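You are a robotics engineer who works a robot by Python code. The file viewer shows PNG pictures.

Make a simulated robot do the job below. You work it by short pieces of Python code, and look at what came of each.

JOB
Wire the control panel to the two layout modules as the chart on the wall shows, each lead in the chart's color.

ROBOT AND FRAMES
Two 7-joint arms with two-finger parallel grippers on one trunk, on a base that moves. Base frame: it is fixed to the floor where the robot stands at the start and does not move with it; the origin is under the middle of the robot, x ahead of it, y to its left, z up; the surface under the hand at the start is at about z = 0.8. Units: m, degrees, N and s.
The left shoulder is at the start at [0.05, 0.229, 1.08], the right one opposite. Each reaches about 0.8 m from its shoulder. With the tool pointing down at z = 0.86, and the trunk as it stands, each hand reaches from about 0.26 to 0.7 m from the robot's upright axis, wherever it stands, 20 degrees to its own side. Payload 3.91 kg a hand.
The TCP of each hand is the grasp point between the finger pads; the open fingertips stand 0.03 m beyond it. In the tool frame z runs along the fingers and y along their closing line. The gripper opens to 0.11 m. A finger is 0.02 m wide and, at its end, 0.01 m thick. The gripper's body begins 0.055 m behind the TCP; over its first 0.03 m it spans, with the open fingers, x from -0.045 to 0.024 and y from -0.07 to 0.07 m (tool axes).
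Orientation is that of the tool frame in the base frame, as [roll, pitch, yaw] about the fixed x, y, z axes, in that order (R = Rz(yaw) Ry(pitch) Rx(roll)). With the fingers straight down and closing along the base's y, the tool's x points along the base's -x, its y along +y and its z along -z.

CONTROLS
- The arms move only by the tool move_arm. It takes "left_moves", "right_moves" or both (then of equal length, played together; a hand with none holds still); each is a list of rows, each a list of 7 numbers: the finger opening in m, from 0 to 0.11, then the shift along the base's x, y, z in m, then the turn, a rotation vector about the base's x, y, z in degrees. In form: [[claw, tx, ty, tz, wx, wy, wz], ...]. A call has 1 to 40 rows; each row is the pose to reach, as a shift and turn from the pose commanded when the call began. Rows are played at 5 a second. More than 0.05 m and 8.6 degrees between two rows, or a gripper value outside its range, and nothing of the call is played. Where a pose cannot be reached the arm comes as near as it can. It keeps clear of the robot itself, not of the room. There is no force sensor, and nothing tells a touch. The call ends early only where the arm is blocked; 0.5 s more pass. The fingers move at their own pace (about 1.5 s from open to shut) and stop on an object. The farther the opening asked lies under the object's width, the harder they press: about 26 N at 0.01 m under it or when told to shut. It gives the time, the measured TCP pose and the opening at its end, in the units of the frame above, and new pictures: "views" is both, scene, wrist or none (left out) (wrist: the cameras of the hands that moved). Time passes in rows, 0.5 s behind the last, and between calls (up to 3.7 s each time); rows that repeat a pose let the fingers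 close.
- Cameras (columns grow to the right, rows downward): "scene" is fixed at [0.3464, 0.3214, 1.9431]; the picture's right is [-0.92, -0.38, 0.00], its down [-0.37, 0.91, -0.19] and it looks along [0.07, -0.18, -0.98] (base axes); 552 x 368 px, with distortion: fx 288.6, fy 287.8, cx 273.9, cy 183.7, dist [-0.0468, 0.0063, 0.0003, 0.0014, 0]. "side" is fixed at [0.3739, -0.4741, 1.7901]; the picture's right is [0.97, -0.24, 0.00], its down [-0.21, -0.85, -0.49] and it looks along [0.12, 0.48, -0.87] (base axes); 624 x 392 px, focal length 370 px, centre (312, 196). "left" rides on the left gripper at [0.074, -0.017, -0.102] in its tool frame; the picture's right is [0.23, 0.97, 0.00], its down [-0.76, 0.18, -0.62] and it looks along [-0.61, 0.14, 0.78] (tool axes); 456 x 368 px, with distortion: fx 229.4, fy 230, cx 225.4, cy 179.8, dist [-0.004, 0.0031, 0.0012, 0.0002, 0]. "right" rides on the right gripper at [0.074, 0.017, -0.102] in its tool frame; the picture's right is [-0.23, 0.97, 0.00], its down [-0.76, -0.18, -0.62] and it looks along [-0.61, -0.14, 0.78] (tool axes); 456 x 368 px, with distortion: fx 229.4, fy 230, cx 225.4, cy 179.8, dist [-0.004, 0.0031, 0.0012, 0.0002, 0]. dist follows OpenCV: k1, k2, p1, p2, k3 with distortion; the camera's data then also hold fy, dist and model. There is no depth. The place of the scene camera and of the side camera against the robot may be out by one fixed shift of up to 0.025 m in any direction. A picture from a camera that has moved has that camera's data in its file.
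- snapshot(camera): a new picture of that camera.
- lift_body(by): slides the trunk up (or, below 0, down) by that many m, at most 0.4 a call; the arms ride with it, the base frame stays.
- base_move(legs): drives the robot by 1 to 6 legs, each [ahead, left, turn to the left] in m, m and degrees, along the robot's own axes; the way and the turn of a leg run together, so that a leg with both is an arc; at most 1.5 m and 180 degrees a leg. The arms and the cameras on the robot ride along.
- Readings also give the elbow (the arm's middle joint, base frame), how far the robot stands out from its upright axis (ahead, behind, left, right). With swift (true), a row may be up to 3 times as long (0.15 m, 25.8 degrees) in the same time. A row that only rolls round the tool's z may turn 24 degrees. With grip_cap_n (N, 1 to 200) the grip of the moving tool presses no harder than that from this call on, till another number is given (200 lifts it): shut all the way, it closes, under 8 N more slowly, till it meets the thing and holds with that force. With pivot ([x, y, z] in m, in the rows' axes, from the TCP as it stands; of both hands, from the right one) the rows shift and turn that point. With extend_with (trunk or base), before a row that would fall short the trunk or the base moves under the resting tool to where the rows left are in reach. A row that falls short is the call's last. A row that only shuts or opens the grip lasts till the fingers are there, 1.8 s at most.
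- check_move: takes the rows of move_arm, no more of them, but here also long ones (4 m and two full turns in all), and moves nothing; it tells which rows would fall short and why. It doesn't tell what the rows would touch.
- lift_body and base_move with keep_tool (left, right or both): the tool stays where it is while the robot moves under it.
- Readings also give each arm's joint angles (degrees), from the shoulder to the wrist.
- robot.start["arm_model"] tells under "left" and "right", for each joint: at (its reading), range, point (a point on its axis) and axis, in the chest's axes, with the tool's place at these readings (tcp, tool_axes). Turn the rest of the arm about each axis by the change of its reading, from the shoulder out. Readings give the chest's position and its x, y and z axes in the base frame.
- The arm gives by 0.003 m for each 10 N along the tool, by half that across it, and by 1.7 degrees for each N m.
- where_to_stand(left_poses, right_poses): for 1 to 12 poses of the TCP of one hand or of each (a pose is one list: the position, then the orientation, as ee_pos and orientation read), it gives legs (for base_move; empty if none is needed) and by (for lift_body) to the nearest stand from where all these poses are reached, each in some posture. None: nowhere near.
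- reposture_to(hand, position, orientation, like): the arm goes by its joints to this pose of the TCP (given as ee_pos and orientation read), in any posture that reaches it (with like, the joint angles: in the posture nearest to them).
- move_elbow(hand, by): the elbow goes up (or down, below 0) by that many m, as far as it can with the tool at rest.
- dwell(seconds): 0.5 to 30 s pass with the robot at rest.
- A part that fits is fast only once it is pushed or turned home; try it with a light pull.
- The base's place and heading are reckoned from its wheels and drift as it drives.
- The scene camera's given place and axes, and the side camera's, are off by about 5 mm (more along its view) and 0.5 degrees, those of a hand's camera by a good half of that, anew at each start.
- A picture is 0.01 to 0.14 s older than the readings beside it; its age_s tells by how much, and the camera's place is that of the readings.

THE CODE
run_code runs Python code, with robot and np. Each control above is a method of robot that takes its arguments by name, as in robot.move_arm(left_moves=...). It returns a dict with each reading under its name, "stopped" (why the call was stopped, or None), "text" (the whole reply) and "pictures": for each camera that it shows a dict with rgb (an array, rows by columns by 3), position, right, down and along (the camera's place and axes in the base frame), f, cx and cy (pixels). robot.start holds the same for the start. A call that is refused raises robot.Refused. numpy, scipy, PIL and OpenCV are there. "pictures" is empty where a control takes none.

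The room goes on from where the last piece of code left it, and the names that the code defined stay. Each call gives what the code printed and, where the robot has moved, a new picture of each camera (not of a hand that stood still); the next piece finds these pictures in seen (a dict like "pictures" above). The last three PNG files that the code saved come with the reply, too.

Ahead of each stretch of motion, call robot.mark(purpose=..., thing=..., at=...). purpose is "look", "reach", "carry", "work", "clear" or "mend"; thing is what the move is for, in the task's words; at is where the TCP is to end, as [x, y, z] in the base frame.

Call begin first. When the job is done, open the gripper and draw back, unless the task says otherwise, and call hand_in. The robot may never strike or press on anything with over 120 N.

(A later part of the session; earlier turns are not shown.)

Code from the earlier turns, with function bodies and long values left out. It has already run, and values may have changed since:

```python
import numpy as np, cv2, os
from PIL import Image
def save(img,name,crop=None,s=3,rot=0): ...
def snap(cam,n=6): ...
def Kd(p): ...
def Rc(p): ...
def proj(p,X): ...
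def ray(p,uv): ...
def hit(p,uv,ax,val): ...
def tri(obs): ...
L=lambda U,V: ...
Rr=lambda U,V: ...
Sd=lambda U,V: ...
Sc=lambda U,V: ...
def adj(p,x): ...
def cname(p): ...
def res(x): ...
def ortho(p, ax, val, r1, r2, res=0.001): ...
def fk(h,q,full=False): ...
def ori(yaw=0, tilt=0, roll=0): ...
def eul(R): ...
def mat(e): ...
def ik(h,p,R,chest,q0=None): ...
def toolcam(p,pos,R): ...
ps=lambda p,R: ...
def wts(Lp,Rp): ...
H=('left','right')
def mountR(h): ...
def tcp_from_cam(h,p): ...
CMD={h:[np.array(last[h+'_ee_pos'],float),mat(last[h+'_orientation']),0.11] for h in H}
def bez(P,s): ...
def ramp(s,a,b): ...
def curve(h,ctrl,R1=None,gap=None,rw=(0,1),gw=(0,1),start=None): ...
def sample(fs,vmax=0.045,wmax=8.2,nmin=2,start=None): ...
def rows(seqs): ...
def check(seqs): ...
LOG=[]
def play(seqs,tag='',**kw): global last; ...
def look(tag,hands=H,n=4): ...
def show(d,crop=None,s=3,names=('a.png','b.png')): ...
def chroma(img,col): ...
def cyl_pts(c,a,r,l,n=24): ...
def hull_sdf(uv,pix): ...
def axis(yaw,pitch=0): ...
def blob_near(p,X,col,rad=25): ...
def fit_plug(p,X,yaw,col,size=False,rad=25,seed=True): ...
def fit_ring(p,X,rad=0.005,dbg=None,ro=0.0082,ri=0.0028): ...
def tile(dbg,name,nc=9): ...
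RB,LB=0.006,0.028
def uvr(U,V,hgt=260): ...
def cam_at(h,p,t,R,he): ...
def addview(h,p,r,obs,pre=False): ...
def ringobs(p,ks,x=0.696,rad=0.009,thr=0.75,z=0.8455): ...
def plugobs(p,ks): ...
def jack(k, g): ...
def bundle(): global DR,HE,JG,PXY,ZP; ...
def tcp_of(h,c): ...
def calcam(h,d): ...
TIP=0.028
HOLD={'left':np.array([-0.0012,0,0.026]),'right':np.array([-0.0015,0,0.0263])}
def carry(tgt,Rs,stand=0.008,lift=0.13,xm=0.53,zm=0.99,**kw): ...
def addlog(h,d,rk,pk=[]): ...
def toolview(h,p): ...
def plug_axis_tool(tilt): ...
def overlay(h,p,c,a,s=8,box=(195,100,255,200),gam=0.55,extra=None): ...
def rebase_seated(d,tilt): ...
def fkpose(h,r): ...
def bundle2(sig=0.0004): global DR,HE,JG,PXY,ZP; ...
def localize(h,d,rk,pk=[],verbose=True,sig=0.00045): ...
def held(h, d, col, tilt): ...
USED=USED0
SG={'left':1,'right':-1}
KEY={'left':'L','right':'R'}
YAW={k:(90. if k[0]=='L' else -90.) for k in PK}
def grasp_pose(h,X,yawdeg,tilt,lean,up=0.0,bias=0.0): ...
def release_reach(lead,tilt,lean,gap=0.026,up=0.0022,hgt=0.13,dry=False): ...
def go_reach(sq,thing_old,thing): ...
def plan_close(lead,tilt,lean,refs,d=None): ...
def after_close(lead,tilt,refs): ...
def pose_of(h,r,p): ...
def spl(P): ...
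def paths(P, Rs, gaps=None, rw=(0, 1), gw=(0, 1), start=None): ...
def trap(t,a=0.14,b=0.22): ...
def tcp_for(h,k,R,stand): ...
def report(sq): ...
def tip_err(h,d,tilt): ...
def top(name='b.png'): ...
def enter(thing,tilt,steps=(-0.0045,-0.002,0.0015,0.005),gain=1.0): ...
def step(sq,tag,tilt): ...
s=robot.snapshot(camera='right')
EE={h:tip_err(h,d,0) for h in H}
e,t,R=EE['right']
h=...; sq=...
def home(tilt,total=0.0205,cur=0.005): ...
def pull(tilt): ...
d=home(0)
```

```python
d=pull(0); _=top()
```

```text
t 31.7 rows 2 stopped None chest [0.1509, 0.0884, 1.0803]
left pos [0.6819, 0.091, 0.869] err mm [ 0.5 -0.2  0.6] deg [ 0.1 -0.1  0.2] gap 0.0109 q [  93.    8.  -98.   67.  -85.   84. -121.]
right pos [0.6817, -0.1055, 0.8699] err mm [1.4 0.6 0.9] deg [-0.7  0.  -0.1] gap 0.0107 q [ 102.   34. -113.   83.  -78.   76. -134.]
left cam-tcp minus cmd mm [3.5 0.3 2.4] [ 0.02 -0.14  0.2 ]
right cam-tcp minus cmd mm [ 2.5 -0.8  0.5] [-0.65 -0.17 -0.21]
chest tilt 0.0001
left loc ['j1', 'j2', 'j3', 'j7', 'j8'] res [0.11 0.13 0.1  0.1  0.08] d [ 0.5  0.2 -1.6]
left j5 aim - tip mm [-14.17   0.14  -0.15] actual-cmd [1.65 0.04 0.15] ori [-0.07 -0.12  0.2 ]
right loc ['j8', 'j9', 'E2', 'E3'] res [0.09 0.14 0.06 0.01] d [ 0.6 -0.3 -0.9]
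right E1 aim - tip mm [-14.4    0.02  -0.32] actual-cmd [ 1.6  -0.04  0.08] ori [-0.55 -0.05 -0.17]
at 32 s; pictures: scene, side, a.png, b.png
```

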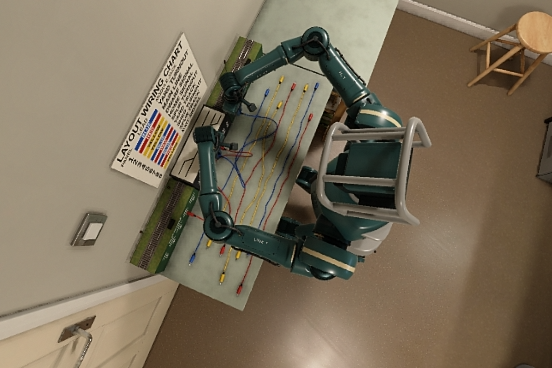

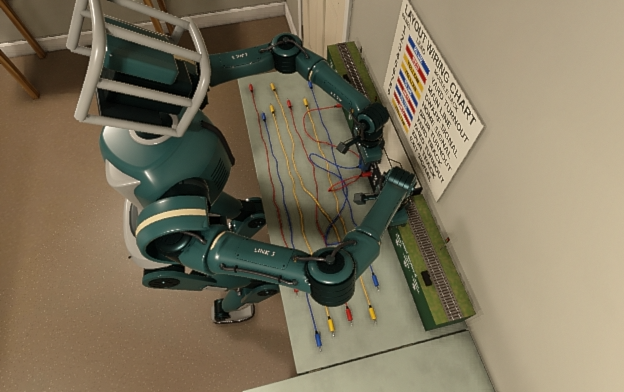

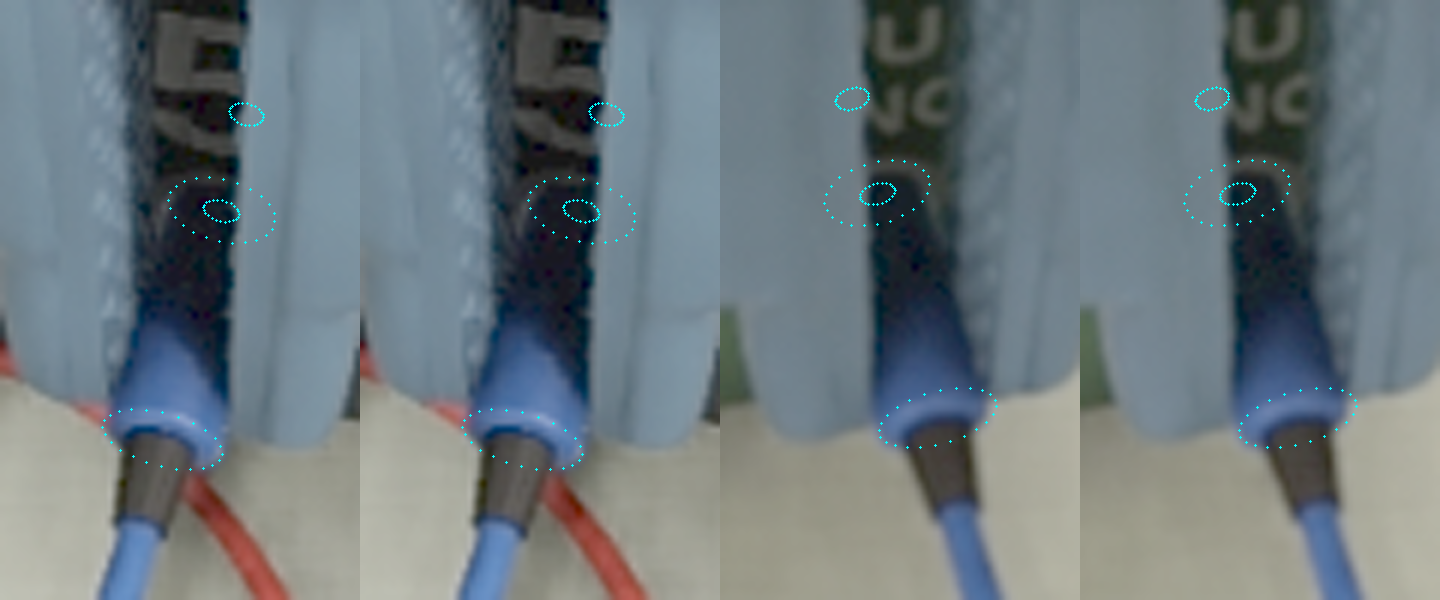

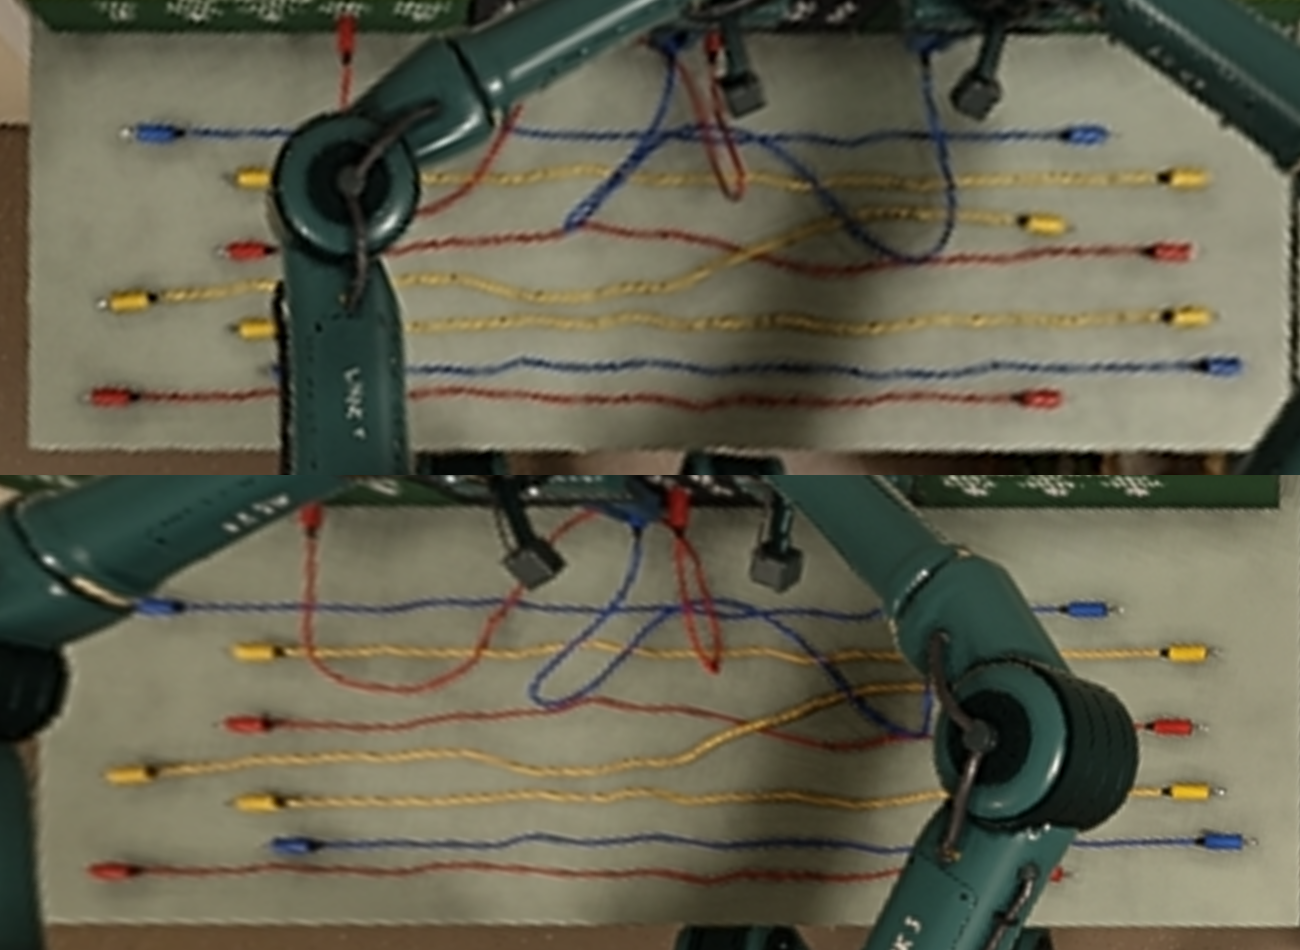

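```python
USED|={'j5','E1'}
def release_reach(lead,tilt,lean={'left':0,'right':0},gap=0.026,up=0.0028,hgt=0.115,**kw):
    start={h:[CMD[h][0],CMD[h][1],0.02] for h in H}; P={};Rs={}
    for h in H:
        k=KEY[h]+lead; T,R=grasp_pose(h,PXY[k],YAW[k],tilt,lean[h],up); p0=CMD[h][0]; u0=-CMD[h][1][:,2]; z=np.array([0,0,1.])
        a=p0+u0*0.03; b=p0+np.array([-0.025,0,0.095])+0.12*(T-p0)*[1,1,0]; c=T+z*(hgt+0.015)-0.15*(T-p0)*[1,1,0]
        P[h]=[a,b,c,T+z*0.06,T+z*0.025,T]; Rs[h]=R
    sq=sample(paths(P,Rs,gap,rw=(0.2,0.72),gw=(0.3,0.6),start=start),start=start,**kw)
    return {h:[(CMD[h][0],CMD[h][1],0.02)]+sq[h] for h in H}
sq=release_reach('y4',12); report(sq)
if 'every row' in check(sq):
    go_reach(sq,'blue lead','yellow lead'); d=look('at y4'); show(d,(0,0,456,260),2)
```

```text
[0.681 0.091 0.868] [ 0.68  -0.106  0.869] sep 0.197 yaw 0.0
[0.681 0.092 0.877] [ 0.68  -0.106  0.878] sep 0.198 yaw 0.0
[0.675 0.099 0.902] [ 0.674 -0.112  0.902] sep 0.211 yaw 0.0
[0.66  0.125 0.931] [ 0.659 -0.129  0.931] sep 0.254 yaw 0.0
[0.648 0.151 0.945] [ 0.647 -0.146  0.945] sep 0.297 yaw 6.0
[0.639 0.179 0.953] [ 0.638 -0.165  0.954] sep 0.344 yaw 14.0
[0.629 0.211 0.959] [ 0.629 -0.186  0.959] sep 0.398 yaw 22.0
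[0.62  0.246 0.961] [ 0.62  -0.209  0.962] sep 0.455 yaw 30.0
[0.612 0.28  0.961] [ 0.612 -0.232  0.961] sep 0.513 yaw 38.0
[0.605 0.312 0.958] [ 0.605 -0.254  0.958] sep 0.566 yaw 46.0
[0.599 0.339 0.952] [ 0.599 -0.272  0.952] sep 0.611 yaw 54.0
[0.594 0.36  0.944] [ 0.594 -0.286  0.944] sep 0.646 yaw 62.0
[0.59  0.376 0.934] [ 0.59  -0.296  0.934] sep 0.673 yaw 70.0
[0.587 0.388 0.923] [ 0.587 -0.304  0.923] sep 0.692 yaw 78.0
[0.584 0.396 0.911] [ 0.585 -0.31   0.911] sep 0.706 yaw 87.0
[0.581 0.406 0.886] [ 0.582 -0.316  0.886] sep 0.722 yaw 90.0
[0.58  0.409 0.859] [ 0.581 -0.319  0.859] sep 0.728 yaw 90.0
[0.58  0.41  0.842] [ 0.581 -0.319  0.842] sep 0.728 yaw 90.0
[0.58  0.41  0.836] [ 0.581 -0.319  0.836] sep 0.728 yaw 90.0
every row is in reach
t 32.3 rows 1 stopped None chest [0.1507, 0.0885, 1.0804]
left pos [0.6805, 0.0913, 0.8665] err mm [-0.9  0.1 -1.9] deg [ 0.1 -0.1  0.2] gap 0.0198 q [  92.    8.  -98.   67.  -85.   84. -120.]
right pos [0.6803, -0.1042, 0.8699] err mm [0.  1.9 0.9] deg [-0.2  0.3 -0.2] gap 0.0199 q [ 102.   34. -113.   83.  -78.   76. -134.]
t 36.5 rows 18 stopped None chest [0.1524, 0.0894, 1.0806]
left pos [0.5792, 0.4069, 0.8361] err mm [-0.6 -2.9 -0. ] deg [-0.   -0.2  -0.14] gap 0.0257 q [  98.   60. -111.  110.  -99.   85.  -39.]
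right pos [0.5819, -0.3172, 0.8368] err mm [1.2 1.5 0.7] deg [-0.1   0.29  0.14] gap 0.0257 q [ 108.   67. -123.  103.  -97.   80.  -54.]
left cam-tcp minus cmd mm [-0.2 -3.6  0.8] [-0.   -0.21 -0.08]
right cam-tcp minus cmd mm [0.8 0.1 1.3] [-0.04  0.19  0.06]
at 37 s; pictures: scene, right, left, side, a.png, b.png
```

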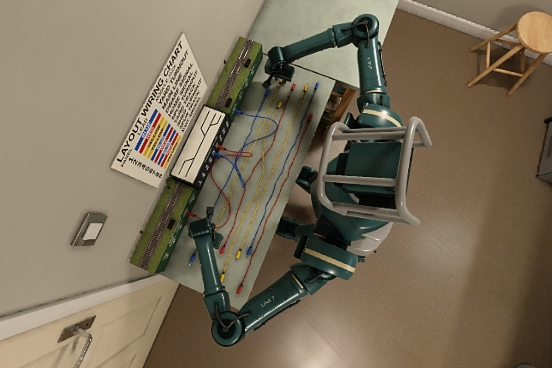

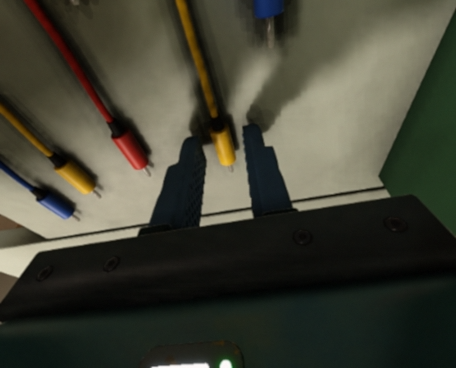

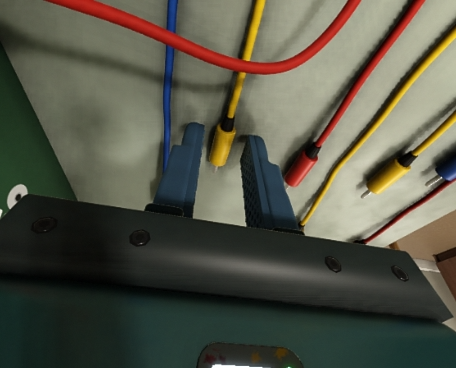

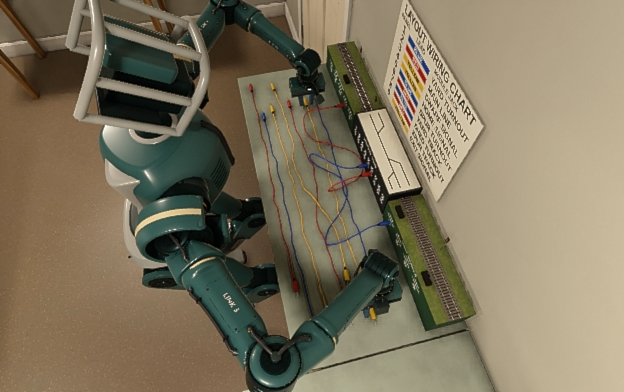

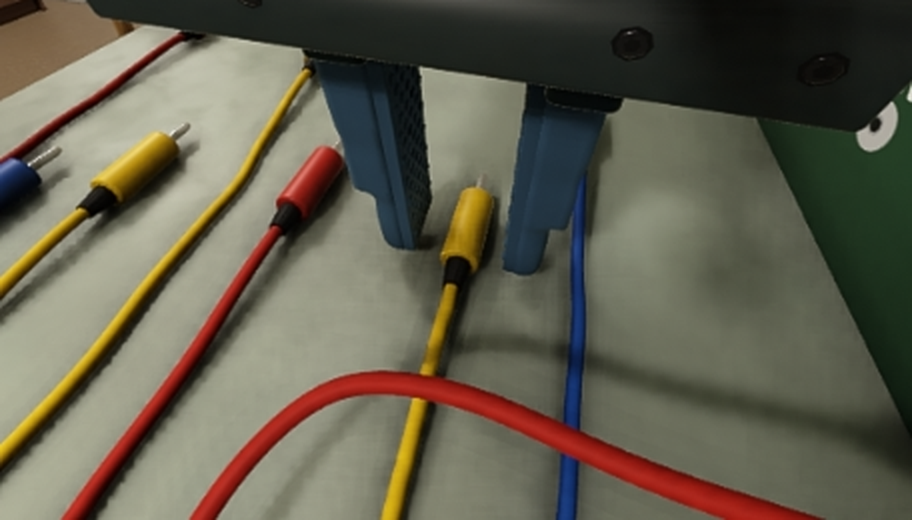

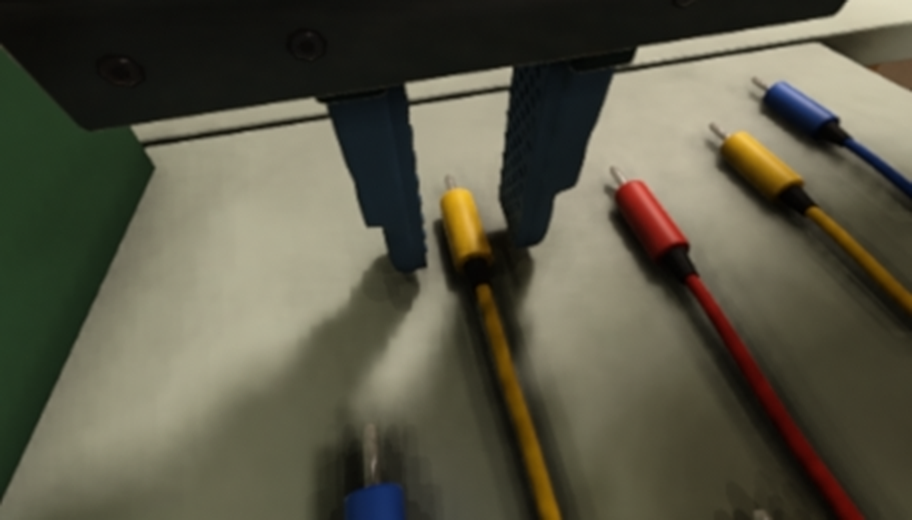

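```python
def plan_close(lead,tilt,lean,refs,d=None):
    d=d or LOG[-1]; sq={}
    for h in H:
        t,R=localize(h,d,*refs[h],sig=0.0004); k=KEY[h]+lead
        X,yw,_,e=fit_plug(d['c'+h],PXY[k],np.radians(YAW[k]),lead[0])
        T,Rt=grasp_pose(h,X,np.degrees(yw),tilt,lean[h])
        print(h,'plug',X,'moved',np.round((X-PXY[k])*1000,1),'yaw',round(np.degrees(yw),1),'fit',round(e,3),'corr mm',np.round((T-t)*1000,1),'act-cmd',np.round((t-CMD[h][0])*1000,1))
        CMD[h][0]=t
        if abs(np.degrees(yw)-YAW[k])<2.5: Rt=CMD[h][1]
        sq[h]=[(T,Rt,0.018),(T,Rt,0.0)]
    return sq
def after_close(lead,tilt,refs):
    d=look('grip '+lead)
    for h in H:
        t0,R0=localize(h,d,[],[]); o0=held(h,d,lead[0],tilt)
        t,R=localize(h,d,*refs[h],sig=0.0004); o=held(h,d,lead[0],tilt); HOLD[h]=o[0]+plug_axis_tool(tilt)*0.001; print(h,'hold',HOLD[h],'by readings alone',o0[0]+plug_axis_tool(tilt)*0.001,o[1:])
        CMD[h][0]=t
    Image.fromarray(np.hstack([overlay(h,dd[h],HOLD[h],plug_axis_tool(tilt),gam=0.6,s=6) for h in H for dd in (LOG[-2],LOG[-1])])).save('a.png')
    return d
NOLEAN={'left':0,'right':0}
refs={'left':([],['Lr5','Ly7']),'right':([],['Rr5','Ry7','Rb8'])}
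sq=plan_close('y4',12,NOLEAN,refs)
if all(np.linalg.norm(sq[h][0][0]-CMD[h][0])<0.008 for h in H):
    robot.mark(purpose='reach',thing='yellow lead',at=[float(v) for v in sq['left'][-1][0]])
    play(sq); dg=after_close('y4',12,refs)
```

```text
left loc ['Lr5', 'Ly7'] res [0.07 0.04] d [-1.3 -0.3  0.3]
left plug [0.5786 0.4166 0.8079] moved [-1.1  0.6  0. ] yaw 90.3 fit 0.293 corr mm [ 0.2  3.9 -3.2] act-cmd [-1.3 -3.2  0.4]
right loc ['Rr5', 'Ry7', 'Rb8'] res [0.02 0.49 0.32] d [-1.6  1.5  0.3]
right plug [ 0.5802 -0.3268  0.8079] moved [-0.4 -1.8  0. ] yaw -90.2 fit 0.319 corr mm [-0.1 -4.6 -4. ] act-cmd [-0.3  2.8  1.2]
t 37.7 rows 2 stopped None chest [0.1523, 0.0894, 1.0806]
left pos [0.5783, 0.4104, 0.8334] err mm [-0.4  0.   0.1] deg [-0.1  -0.2  -0.14] gap 0.0107 q [  98.   60. -111.  110.  -99.   84.  -40.]
right pos [0.5806, -0.3226, 0.8329] err mm [ 0.4 -2.  -0.4] deg [-0.1   0.2   0.16] gap 0.0106 q [ 107.   68. -123.  103.  -98.   79.  -55.]
left cam-tcp minus cmd mm [ 1.1 -0.3  1.4] [-0.07 -0.28 -0.05]
right cam-tcp minus cmd mm [ 0.5 -2.2  0.4] [-0.1  0.1  0.2]
left loc ['Lr5', 'Ly7'] res [0.19 0.14] d [-1.  -0.5 -0.1]
left hold [0.0001 0.     0.0258] by readings alone [0.0001 0.     0.0259] (np.float64(0.0002493761698005219), np.float64(14.954231903670026))
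right loc ['Rr5', 'Ry7', 'Rb8'] res [0.12 0.83 0.24] d [-1.3  1.3  0.3]
right hold [-0.      0.      0.0261] by readings alone [0.0001 0.     0.0258] (np.float64(0.0004463254280133354), np.float64(18.764997919693585))
at 38 s; pictures: scene, right, left, side, a.png
```

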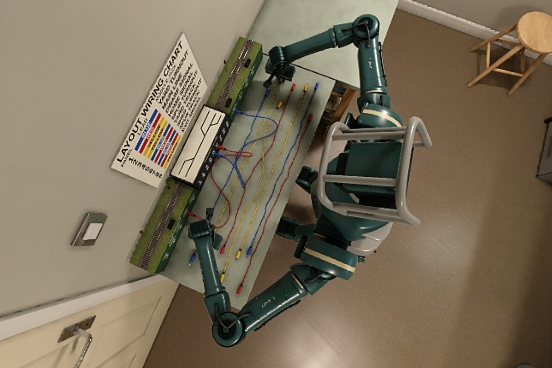

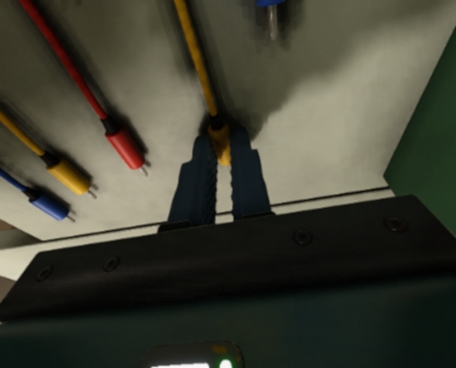

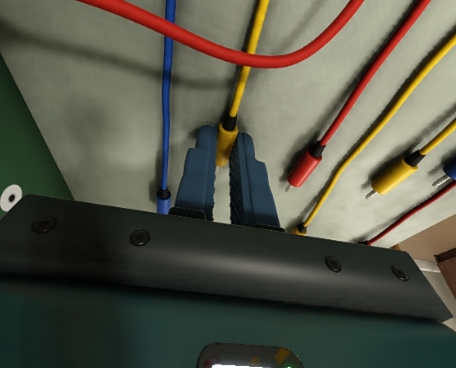

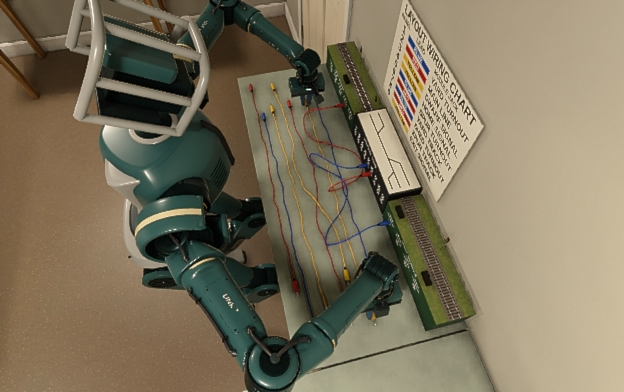

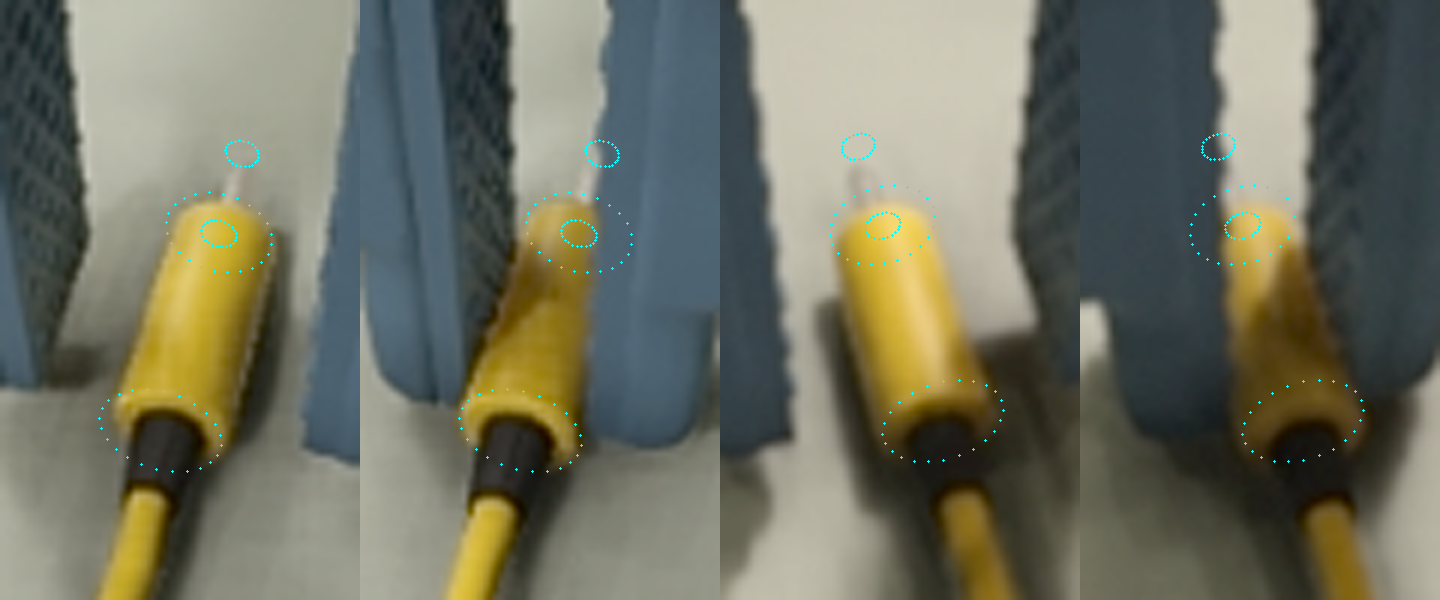

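```python
from scipy.ndimage import map_coordinates, gaussian_filter1d
def front_shift(h,p,c,tilt,col):
    tv=toolview(h,p); a=plug_axis_tool(tilt); up=np.cross(a,[0,1,0]); up=up*np.sign(-up[2]); out=[]
    f=p['rgb'].astype(float); 
    s=np.arange(0.006,0.021,0.0001)
    for ang in (5,18,30):
        off=RB*(np.cos(np.radians(ang))*up+np.sin(np.radians(ang))*np.array([0,SG[h],0]))
        uv=proj(tv,c+off+np.outer(s,a)); v=np.stack([map_coordinates(f[...,i],[uv[:,1],uv[:,0]],order=3) for i in range(3)],1)
        g=np.linalg.norm(gaussian_filter1d(v,4,axis=0,order=1),axis=1); out.append(s[g.argmax()])
    return np.round(np.array(out)*1000,1)
lr=[l for l in LOG if l['tag']=='grip r1'][0]; lb=[l for l in LOG if l['tag']=='grip b2'][0]
print('r',front_shift('left',lr['left'],np.array([-0.0005,0,0.0261]),0,'r'),front_shift('right',lr['right'],np.array([-0.0007,0,0.0264]),0,'r'),'seat 14.05 13.8')
print('b',front_shift('left',lb['left'],np.array([-0.0008,0,0.026]),0,'b'),front_shift('right',lb['right'],np.array([-0.0023,0,0.0263]),0,'b'),'seat 14.17 14.4')
print('y',[front_shift(h,dg[h],HOLD[h],12,'y') for h in H])
```

```text
r [13.3 12.4  7. ] [13.6 13.  12.7] seat 14.05 13.8
b [13.  17.  12.9] [13.2 12.8 12.2] seat 14.17 14.4
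y [array([13.3, 13.3, 13.8]), array([10.8, 10.5, 10.6])]
at 38 s; pictures: none, as the robot has not moved
```

```python
def after_close(lead,tilt,refs,hands=H):
    d=look('grip '+lead)
    for h in H:
        t,R=localize(h,d,*refs[h],sig=0.0004); a=plug_axis_tool(tilt); c=held(h,d,lead[0],tilt)[0]+a*0.001
        fs_=front_shift(h,d[h],c,tilt,lead[0]); HOLD[h]=c+a*(np.median(fs_)-12.9)/1000; print(h,'hold',HOLD[h],'front',fs_)
        CMD[h][0]=t
    Image.fromarray(np.hstack([overlay(h,dd[h],HOLD[h],plug_axis_tool(tilt),gam=0.6,s=6) for h in H for dd in (LOG[-2],LOG[-1])])).save('a.png')
    return d
h='right'; T=CMD[h][0]+np.array([0,0.003,0])
robot.mark(purpose='mend',thing='yellow lead',at=[float(v) for v in T])
play({h:[(CMD[h][0],CMD[h][1],0.017),(T,CMD[h][1],0.017),(T,CMD[h][1],0.017),(T,CMD[h][1],0.0)]}); dg=after_close('y4',12,refs)
TG={'left':'W5','right':'j3'}; RS={'left':ori(0,12,-15),'right':ori(0,12,15)}; print(RS['left'][:,2],RS['right'][:,2])
e={h:tcp_for(h,TG[h],RS[h],0.004) for h in H}; p0={h:CMD[h][0] for h in H}
def tail(e,h): return [e+[-0.055,0.004*SG[h],0.035],e+[-0.03,0,0.001],e+[-0.012,0,0],e]
P={'left':[p0['left']+[-0.004,-0.003,0.035],[0.52,0.395,0.95],[0.44,0.38,1.06],[0.47,0.35,1.14],[0.57,0.32,1.07],[0.595,0.305,0.97]]+tail(e['left'],'left'),
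   'right':[p0['right']+[-0.004,0.008,0.035],[0.52,-0.275,0.95],[0.44,-0.22,1.06],[0.47,-0.04,1.14],[0.57,0.11,1.07],[0.595,0.135,0.97]]+tail(e['right'],'right')}
sq=sample(paths(P,RS,rw=(0.2,0.68))); report(sq); check(sq)
```

```text
t 39.2 rows 4 stopped None chest [0.1523, 0.0893, 1.0806]
right pos [0.5805, -0.3212, 0.8332] err mm [ 0.9 -3.1 -0.1] deg [-0.1  0.  -0.1] gap 0.0107 q [ 107.   67. -123.  103.  -98.   79.  -54.]
left cam-tcp minus cmd mm [ 1.5 -0.   1.6] [-0.02 -0.27 -0.02]
right cam-tcp minus cmd mm [ 2.5 -3.5 -0.1] [-0.14  0.06 -0.17]
left loc ['Lr5', 'Ly7'] res [0.1  0.06] d [-0.9 -0.4  0. ]
left hold [-0.0004  0.      0.026 ] front [13.4 13.5 12.5]
right loc ['Rr5', 'Ry7', 'Rb8'] res [0.07 0.82 0.38] d [-1.6  2.   0.1]
right hold [0.0006 0.     0.0252] front [10.9 10.7 10.5]
[ 0.2079 -0.2532 -0.9448] [ 0.2079  0.2532 -0.9448]
[0.577 0.41  0.839] [ 0.578 -0.317  0.839] sep 0.727 yaw 90.0
[0.573 0.408 0.857] [ 0.573 -0.312  0.857] sep 0.72 yaw 90.0
[0.56  0.405 0.885] [ 0.561 -0.302  0.884] sep 0.707 yaw 90.0
[0.54  0.4   0.919] [ 0.54  -0.288  0.919] sep 0.687 yaw 90.0
[0.516 0.395 0.954] [ 0.516 -0.272  0.954] sep 0.667 yaw 90.0
[0.493 0.39  0.988] [ 0.493 -0.255  0.988] sep 0.644 yaw 90.0
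[0.472 0.384 1.021] [ 0.473 -0.233  1.021] sep 0.617 yaw 89.0
[0.459 0.378 1.052] [ 0.459 -0.203  1.052] sep 0.581 yaw 82.0
[0.455 0.372 1.077] [ 0.455 -0.167  1.077] sep 0.538 yaw 75.0
[0.459 0.364 1.097] [ 0.459 -0.127  1.097] sep 0.491 yaw 69.0
[0.468 0.357 1.11 ] [ 0.468 -0.085  1.11 ] sep 0.442 yaw 64.0
[0.482 0.35  1.115] [ 0.482 -0.043  1.115] sep 0.393 yaw 58.0
[0.501 0.342 1.111] [ 0.501 -0.002  1.111] sep 0.344 yaw 52.0
[0.522 0.335 1.1  ] [0.522 0.035 1.1  ] sep 0.299 yaw 46.0
[0.544 0.327 1.081] [0.544 0.07  1.081] sep 0.258 yaw 40.0
[0.565 0.32  1.055] [0.565 0.099 1.055] sep 0.221 yaw 33.0
[0.579 0.313 1.023] [0.579 0.118 1.023] sep 0.195 yaw 25.0
[0.589 0.308 0.992] [0.589 0.129 0.992] sep 0.18 yaw 17.0
[0.595 0.304 0.963] [0.595 0.135 0.963] sep 0.169 yaw 10.0
[0.6   0.3   0.935] [0.601 0.14  0.935] sep 0.16 yaw 3.0
[0.61  0.295 0.9  ] [0.611 0.145 0.9  ] sep 0.15 yaw 3.0
[0.626 0.292 0.877] [0.627 0.148 0.876] sep 0.144 yaw 3.0
[0.644 0.291 0.868] [0.645 0.149 0.867] sep 0.142 yaw 3.0
[0.656 0.291 0.867] [0.657 0.149 0.866] sep 0.142 yaw 3.0
[0.66  0.291 0.867] [0.661 0.149 0.866] sep 0.142 yaw 3.0
every row is in reach
at 39 s; pictures: scene, side, a.png
```

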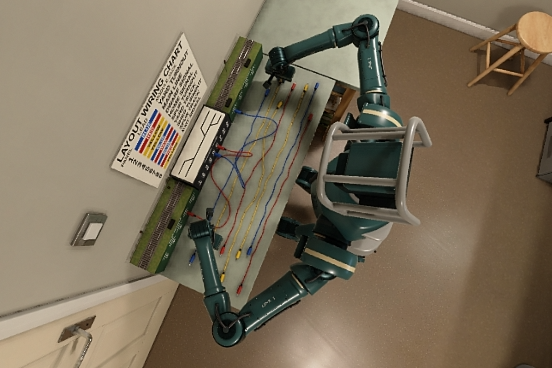

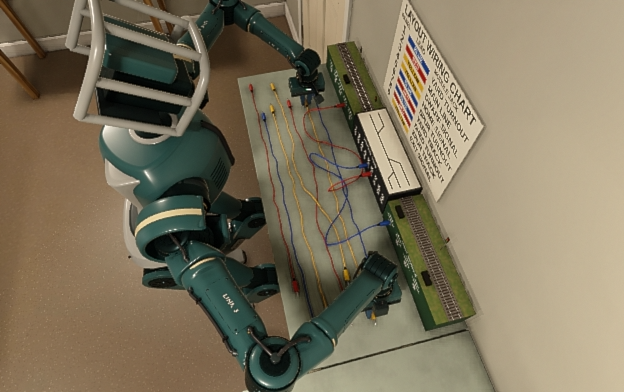

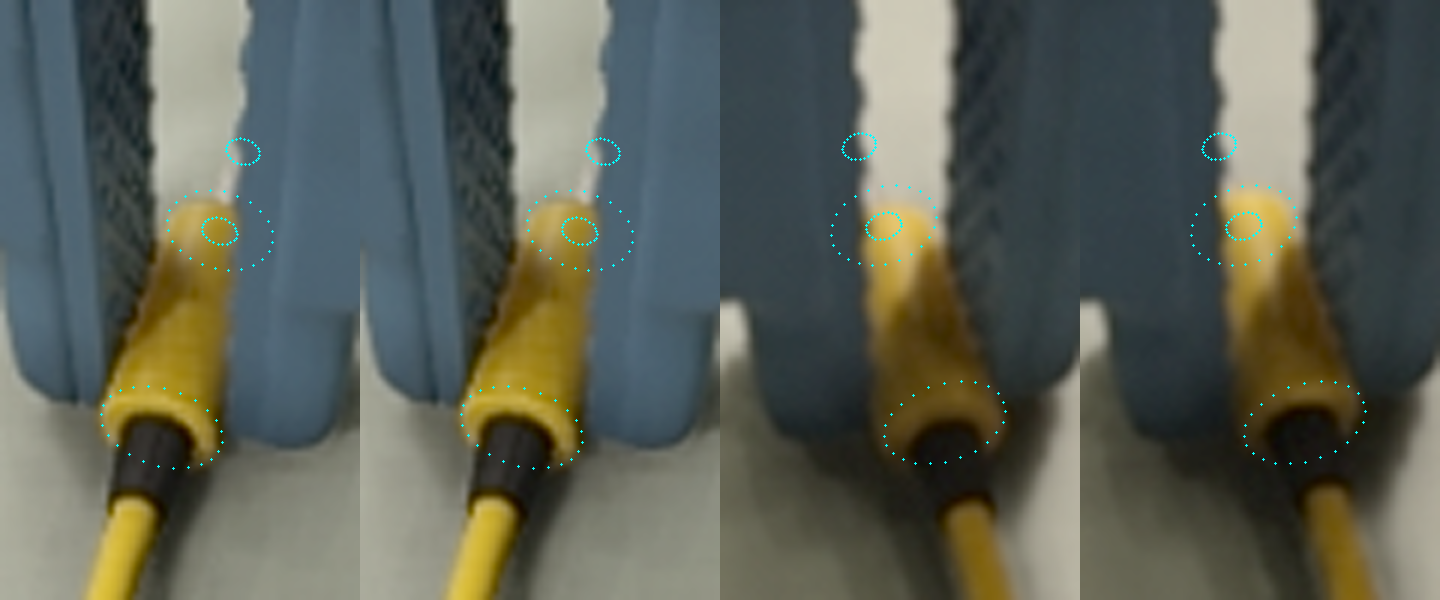

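```python
HOLD['right'][2]=0.0256
def do_carry(sq,thing,tilt,tag):
    global EE
    robot.mark(purpose='carry',thing=thing,at=[float(v) for v in sq['left'][-1][0]])
    dg=LOG[-1]; play(sq); d=look('pre-ins '+tag)
    EE={h:tip_err(h,d,tilt) for h in H}
    Image.fromarray(np.hstack([overlay(h,dd[h],HOLD[h],plug_axis_tool(tilt),gam=0.5,s=6) for h in H for dd in (dg,d)])).save('a.png'); top(); return d
d=do_carry(sq,'yellow lead',12,'y4')
```

```text
t 44.8 rows 25 stopped None chest [0.1524, 0.0894, 1.0802]
left pos [0.6591, 0.2926, 0.8658] err mm [-0.7  1.6 -1.2] deg [-0.47 -0.04 -0.15] gap 0.0107 q [  92.   53.  -98.  101.  -89.   63. -130.]
right pos [0.6606, 0.1473, 0.8653] err mm [-0.4 -1.8 -1.1] deg [-0.21  0.1  -0.1 ] gap 0.0109 q [  95.    9. -104.   82.  -90.   60. -104.]
left cam-tcp minus cmd mm [ 1.  -0.5 -0.4] [-0.41 -0.06 -0.15]
right cam-tcp minus cmd mm [ 1.5 -2.3 -0.1] [-0.11  0.12 -0.14]
left loc ['j1', 'j2', 'j3'] res [0.01 0.   0.01] d [0.  0.1 0.1]
left W5 aim - tip mm [ 3.52 -0.75  0.95] actual-cmd [ 0.48  1.02 -1.02] ori [-0.42 -0.04 -0.15]
right loc ['j1', 'j2', 'W5'] res [0.18 0.09 0.08] d [ 0.2 -0.2 -0.2]
right j3 aim - tip mm [3.06 1.55 1.93] actual-cmd [ 0.92 -1.54 -1.5 ] ori [-0.11  0.15 -0.09]
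at 45 s; pictures: scene, right, left, side, a.png, b.png
```

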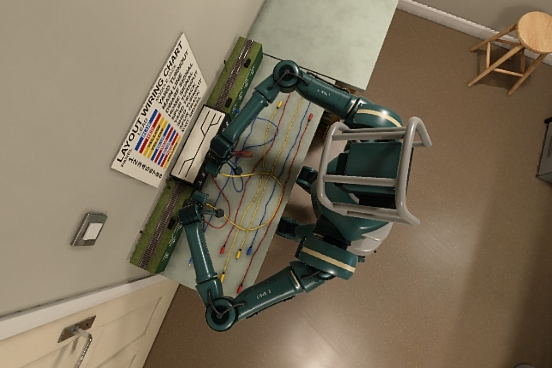

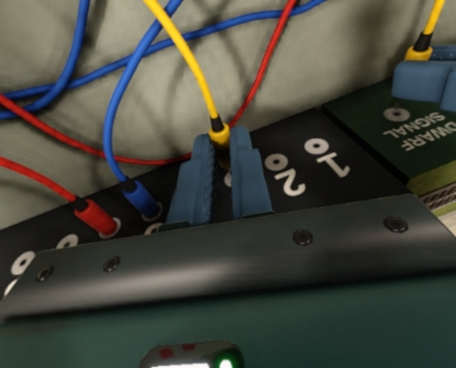

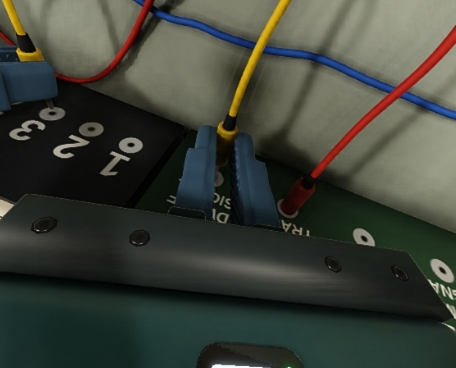

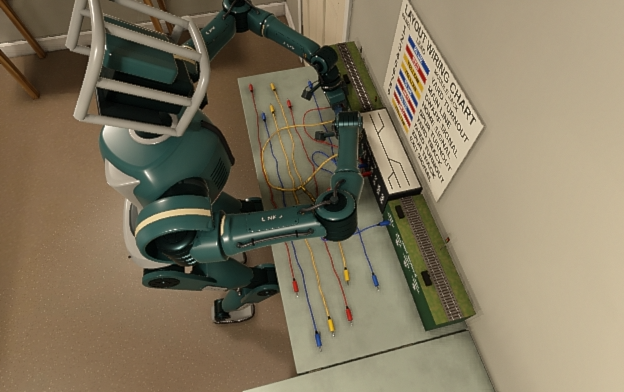

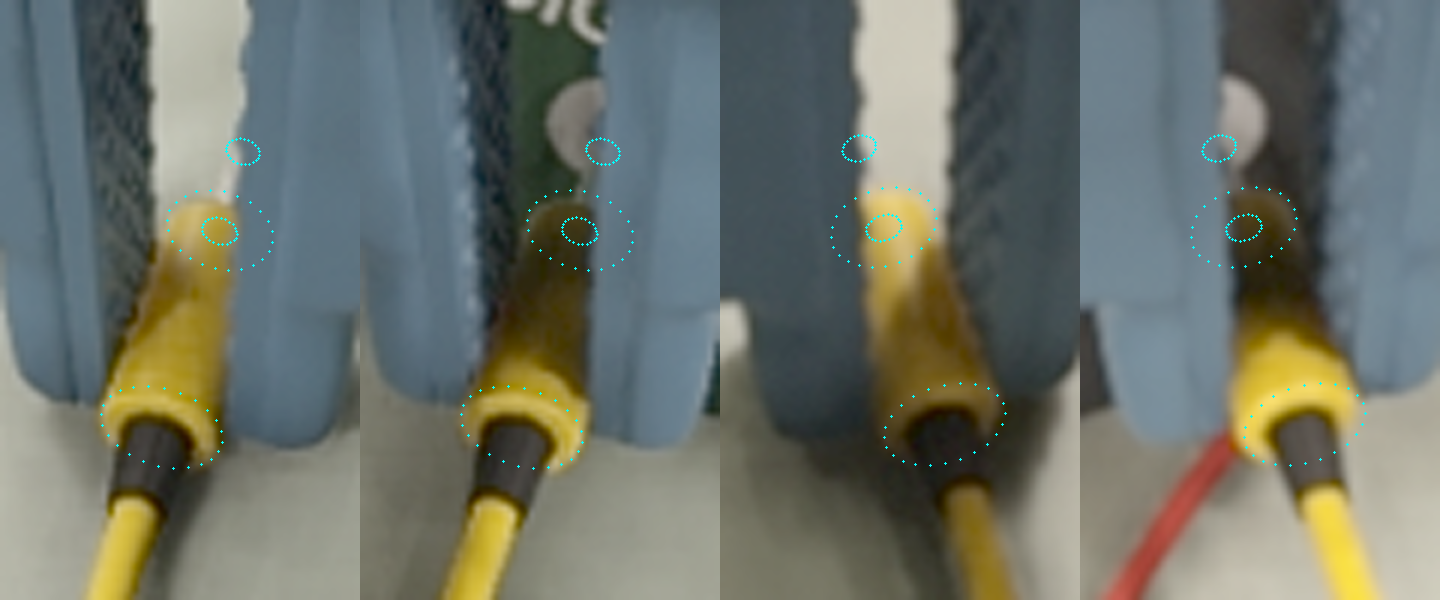

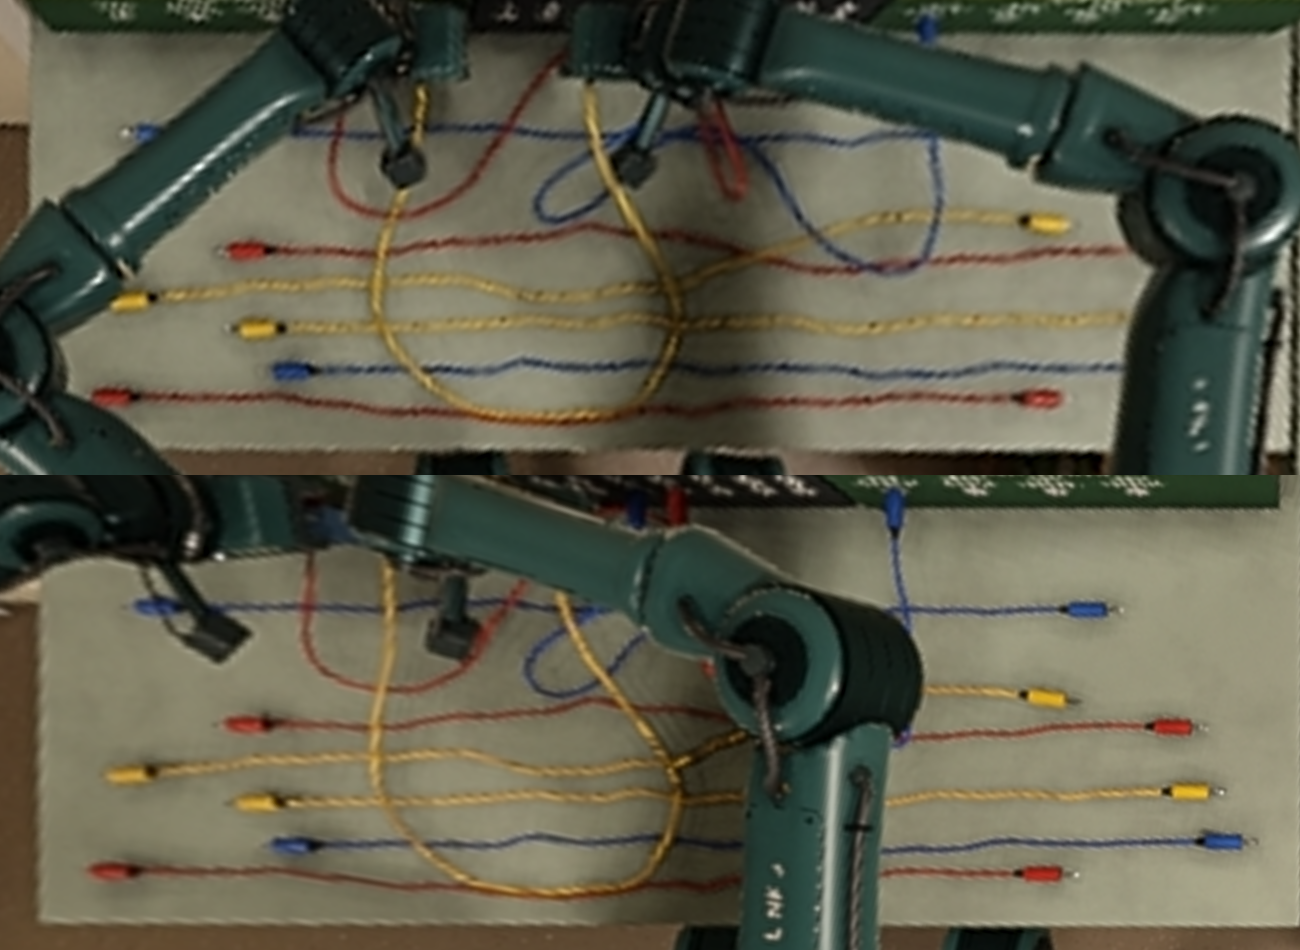

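```python
def align(tilt,to=-0.0012,gain=0.9,hands=H):
    sq={}
    for h in hands:
        e,t,R=EE[h]; CMD[h][0]=t; T=t+e*np.array([1,gain,gain])+np.array([to,0,0]); sq[h]=[(T,CMD[h][1],0.0)]
    return step(sq,'align',tilt)
robot.mark(purpose='work',thing='yellow lead',at=[float(v) for v in EE['left'][1]+EE['left'][0]+[0.014,0,0]])
d=align(12)
def cross(d,tilt,name='c.png'):
    ims=[]
    for h,o in (('left','right'),('right','left')):
        t,R=tcp_of(o,d['c'+o]); tip=t+R@(HOLD[o]+plug_axis_tool(tilt)*TIP); c=d['c'+h]; u=proj(c,[jack(TG[o],JG),tip]); x0,y0=(u[0]-25).astype(int)
        if not(0<=x0<406 and 0<=y0<318): continue
        im=cv2.resize(((c['rgb'][y0:y0+50,x0:x0+50]/255.)**0.6*255).astype(np.uint8),None,fx=12,fy=12,interpolation=cv2.INTER_CUBIC)
        q=(u[1]-[x0,y0]+.5)*12-.5; cv2.drawMarker(im,(int(q[0]),int(q[1])),(0,255,255),cv2.MARKER_CROSS,12); ims.append(im[::-1,::-1])
    if ims: Image.fromarray(np.hstack(ims)).save(name)
cross(d,12)
```

```text
t 45.5 rows 1 stopped None chest [0.1524, 0.0894, 1.0802]
left pos [0.6607, 0.292, 0.8684] err mm [-1.9  0.7  1.6] deg [-0.47 -0.04 -0.15] gap 0.0107 q [  92.   52.  -98.  100.  -89.   64. -131.]
right pos [0.6632, 0.1495, 0.8661] err mm [-0.6  0.6 -0.6] deg [-0.21  0.1  -0.1 ] gap 0.0109 q [  96.    9. -104.   81.  -90.   60. -105.]
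left cam-tcp minus cmd mm [ 1.3 -2.2  0.4] [-0.39 -0.07 -0.08]
right cam-tcp minus cmd mm [-0.9 -0.2  1.4] [-0.09  0.16 -0.11]
chest tilt 0.0
left loc ['j1', 'j2', 'j3', 'W3'] res [0.04 0.15 0.1  0.04] d [-0.3  0.2 -0.1]
left W5 aim - tip mm [ 1.62 -0.38 -0.32] actual-cmd [-0.43  0.28  0.42] ori [-0.43 -0.03 -0.1 ]
right loc ['j1', 'j2', 'W5'] res [0.2  0.17 0.06] d [-0.1 -0.2 -0.2]
right j3 aim - tip mm [ 1.53 -0.15  0.4 ] actual-cmd [-0.36  0.33 -0.24] ori [-0.11  0.1  -0.13]
at 45 s; pictures: scene, side, a.png, c.png
```

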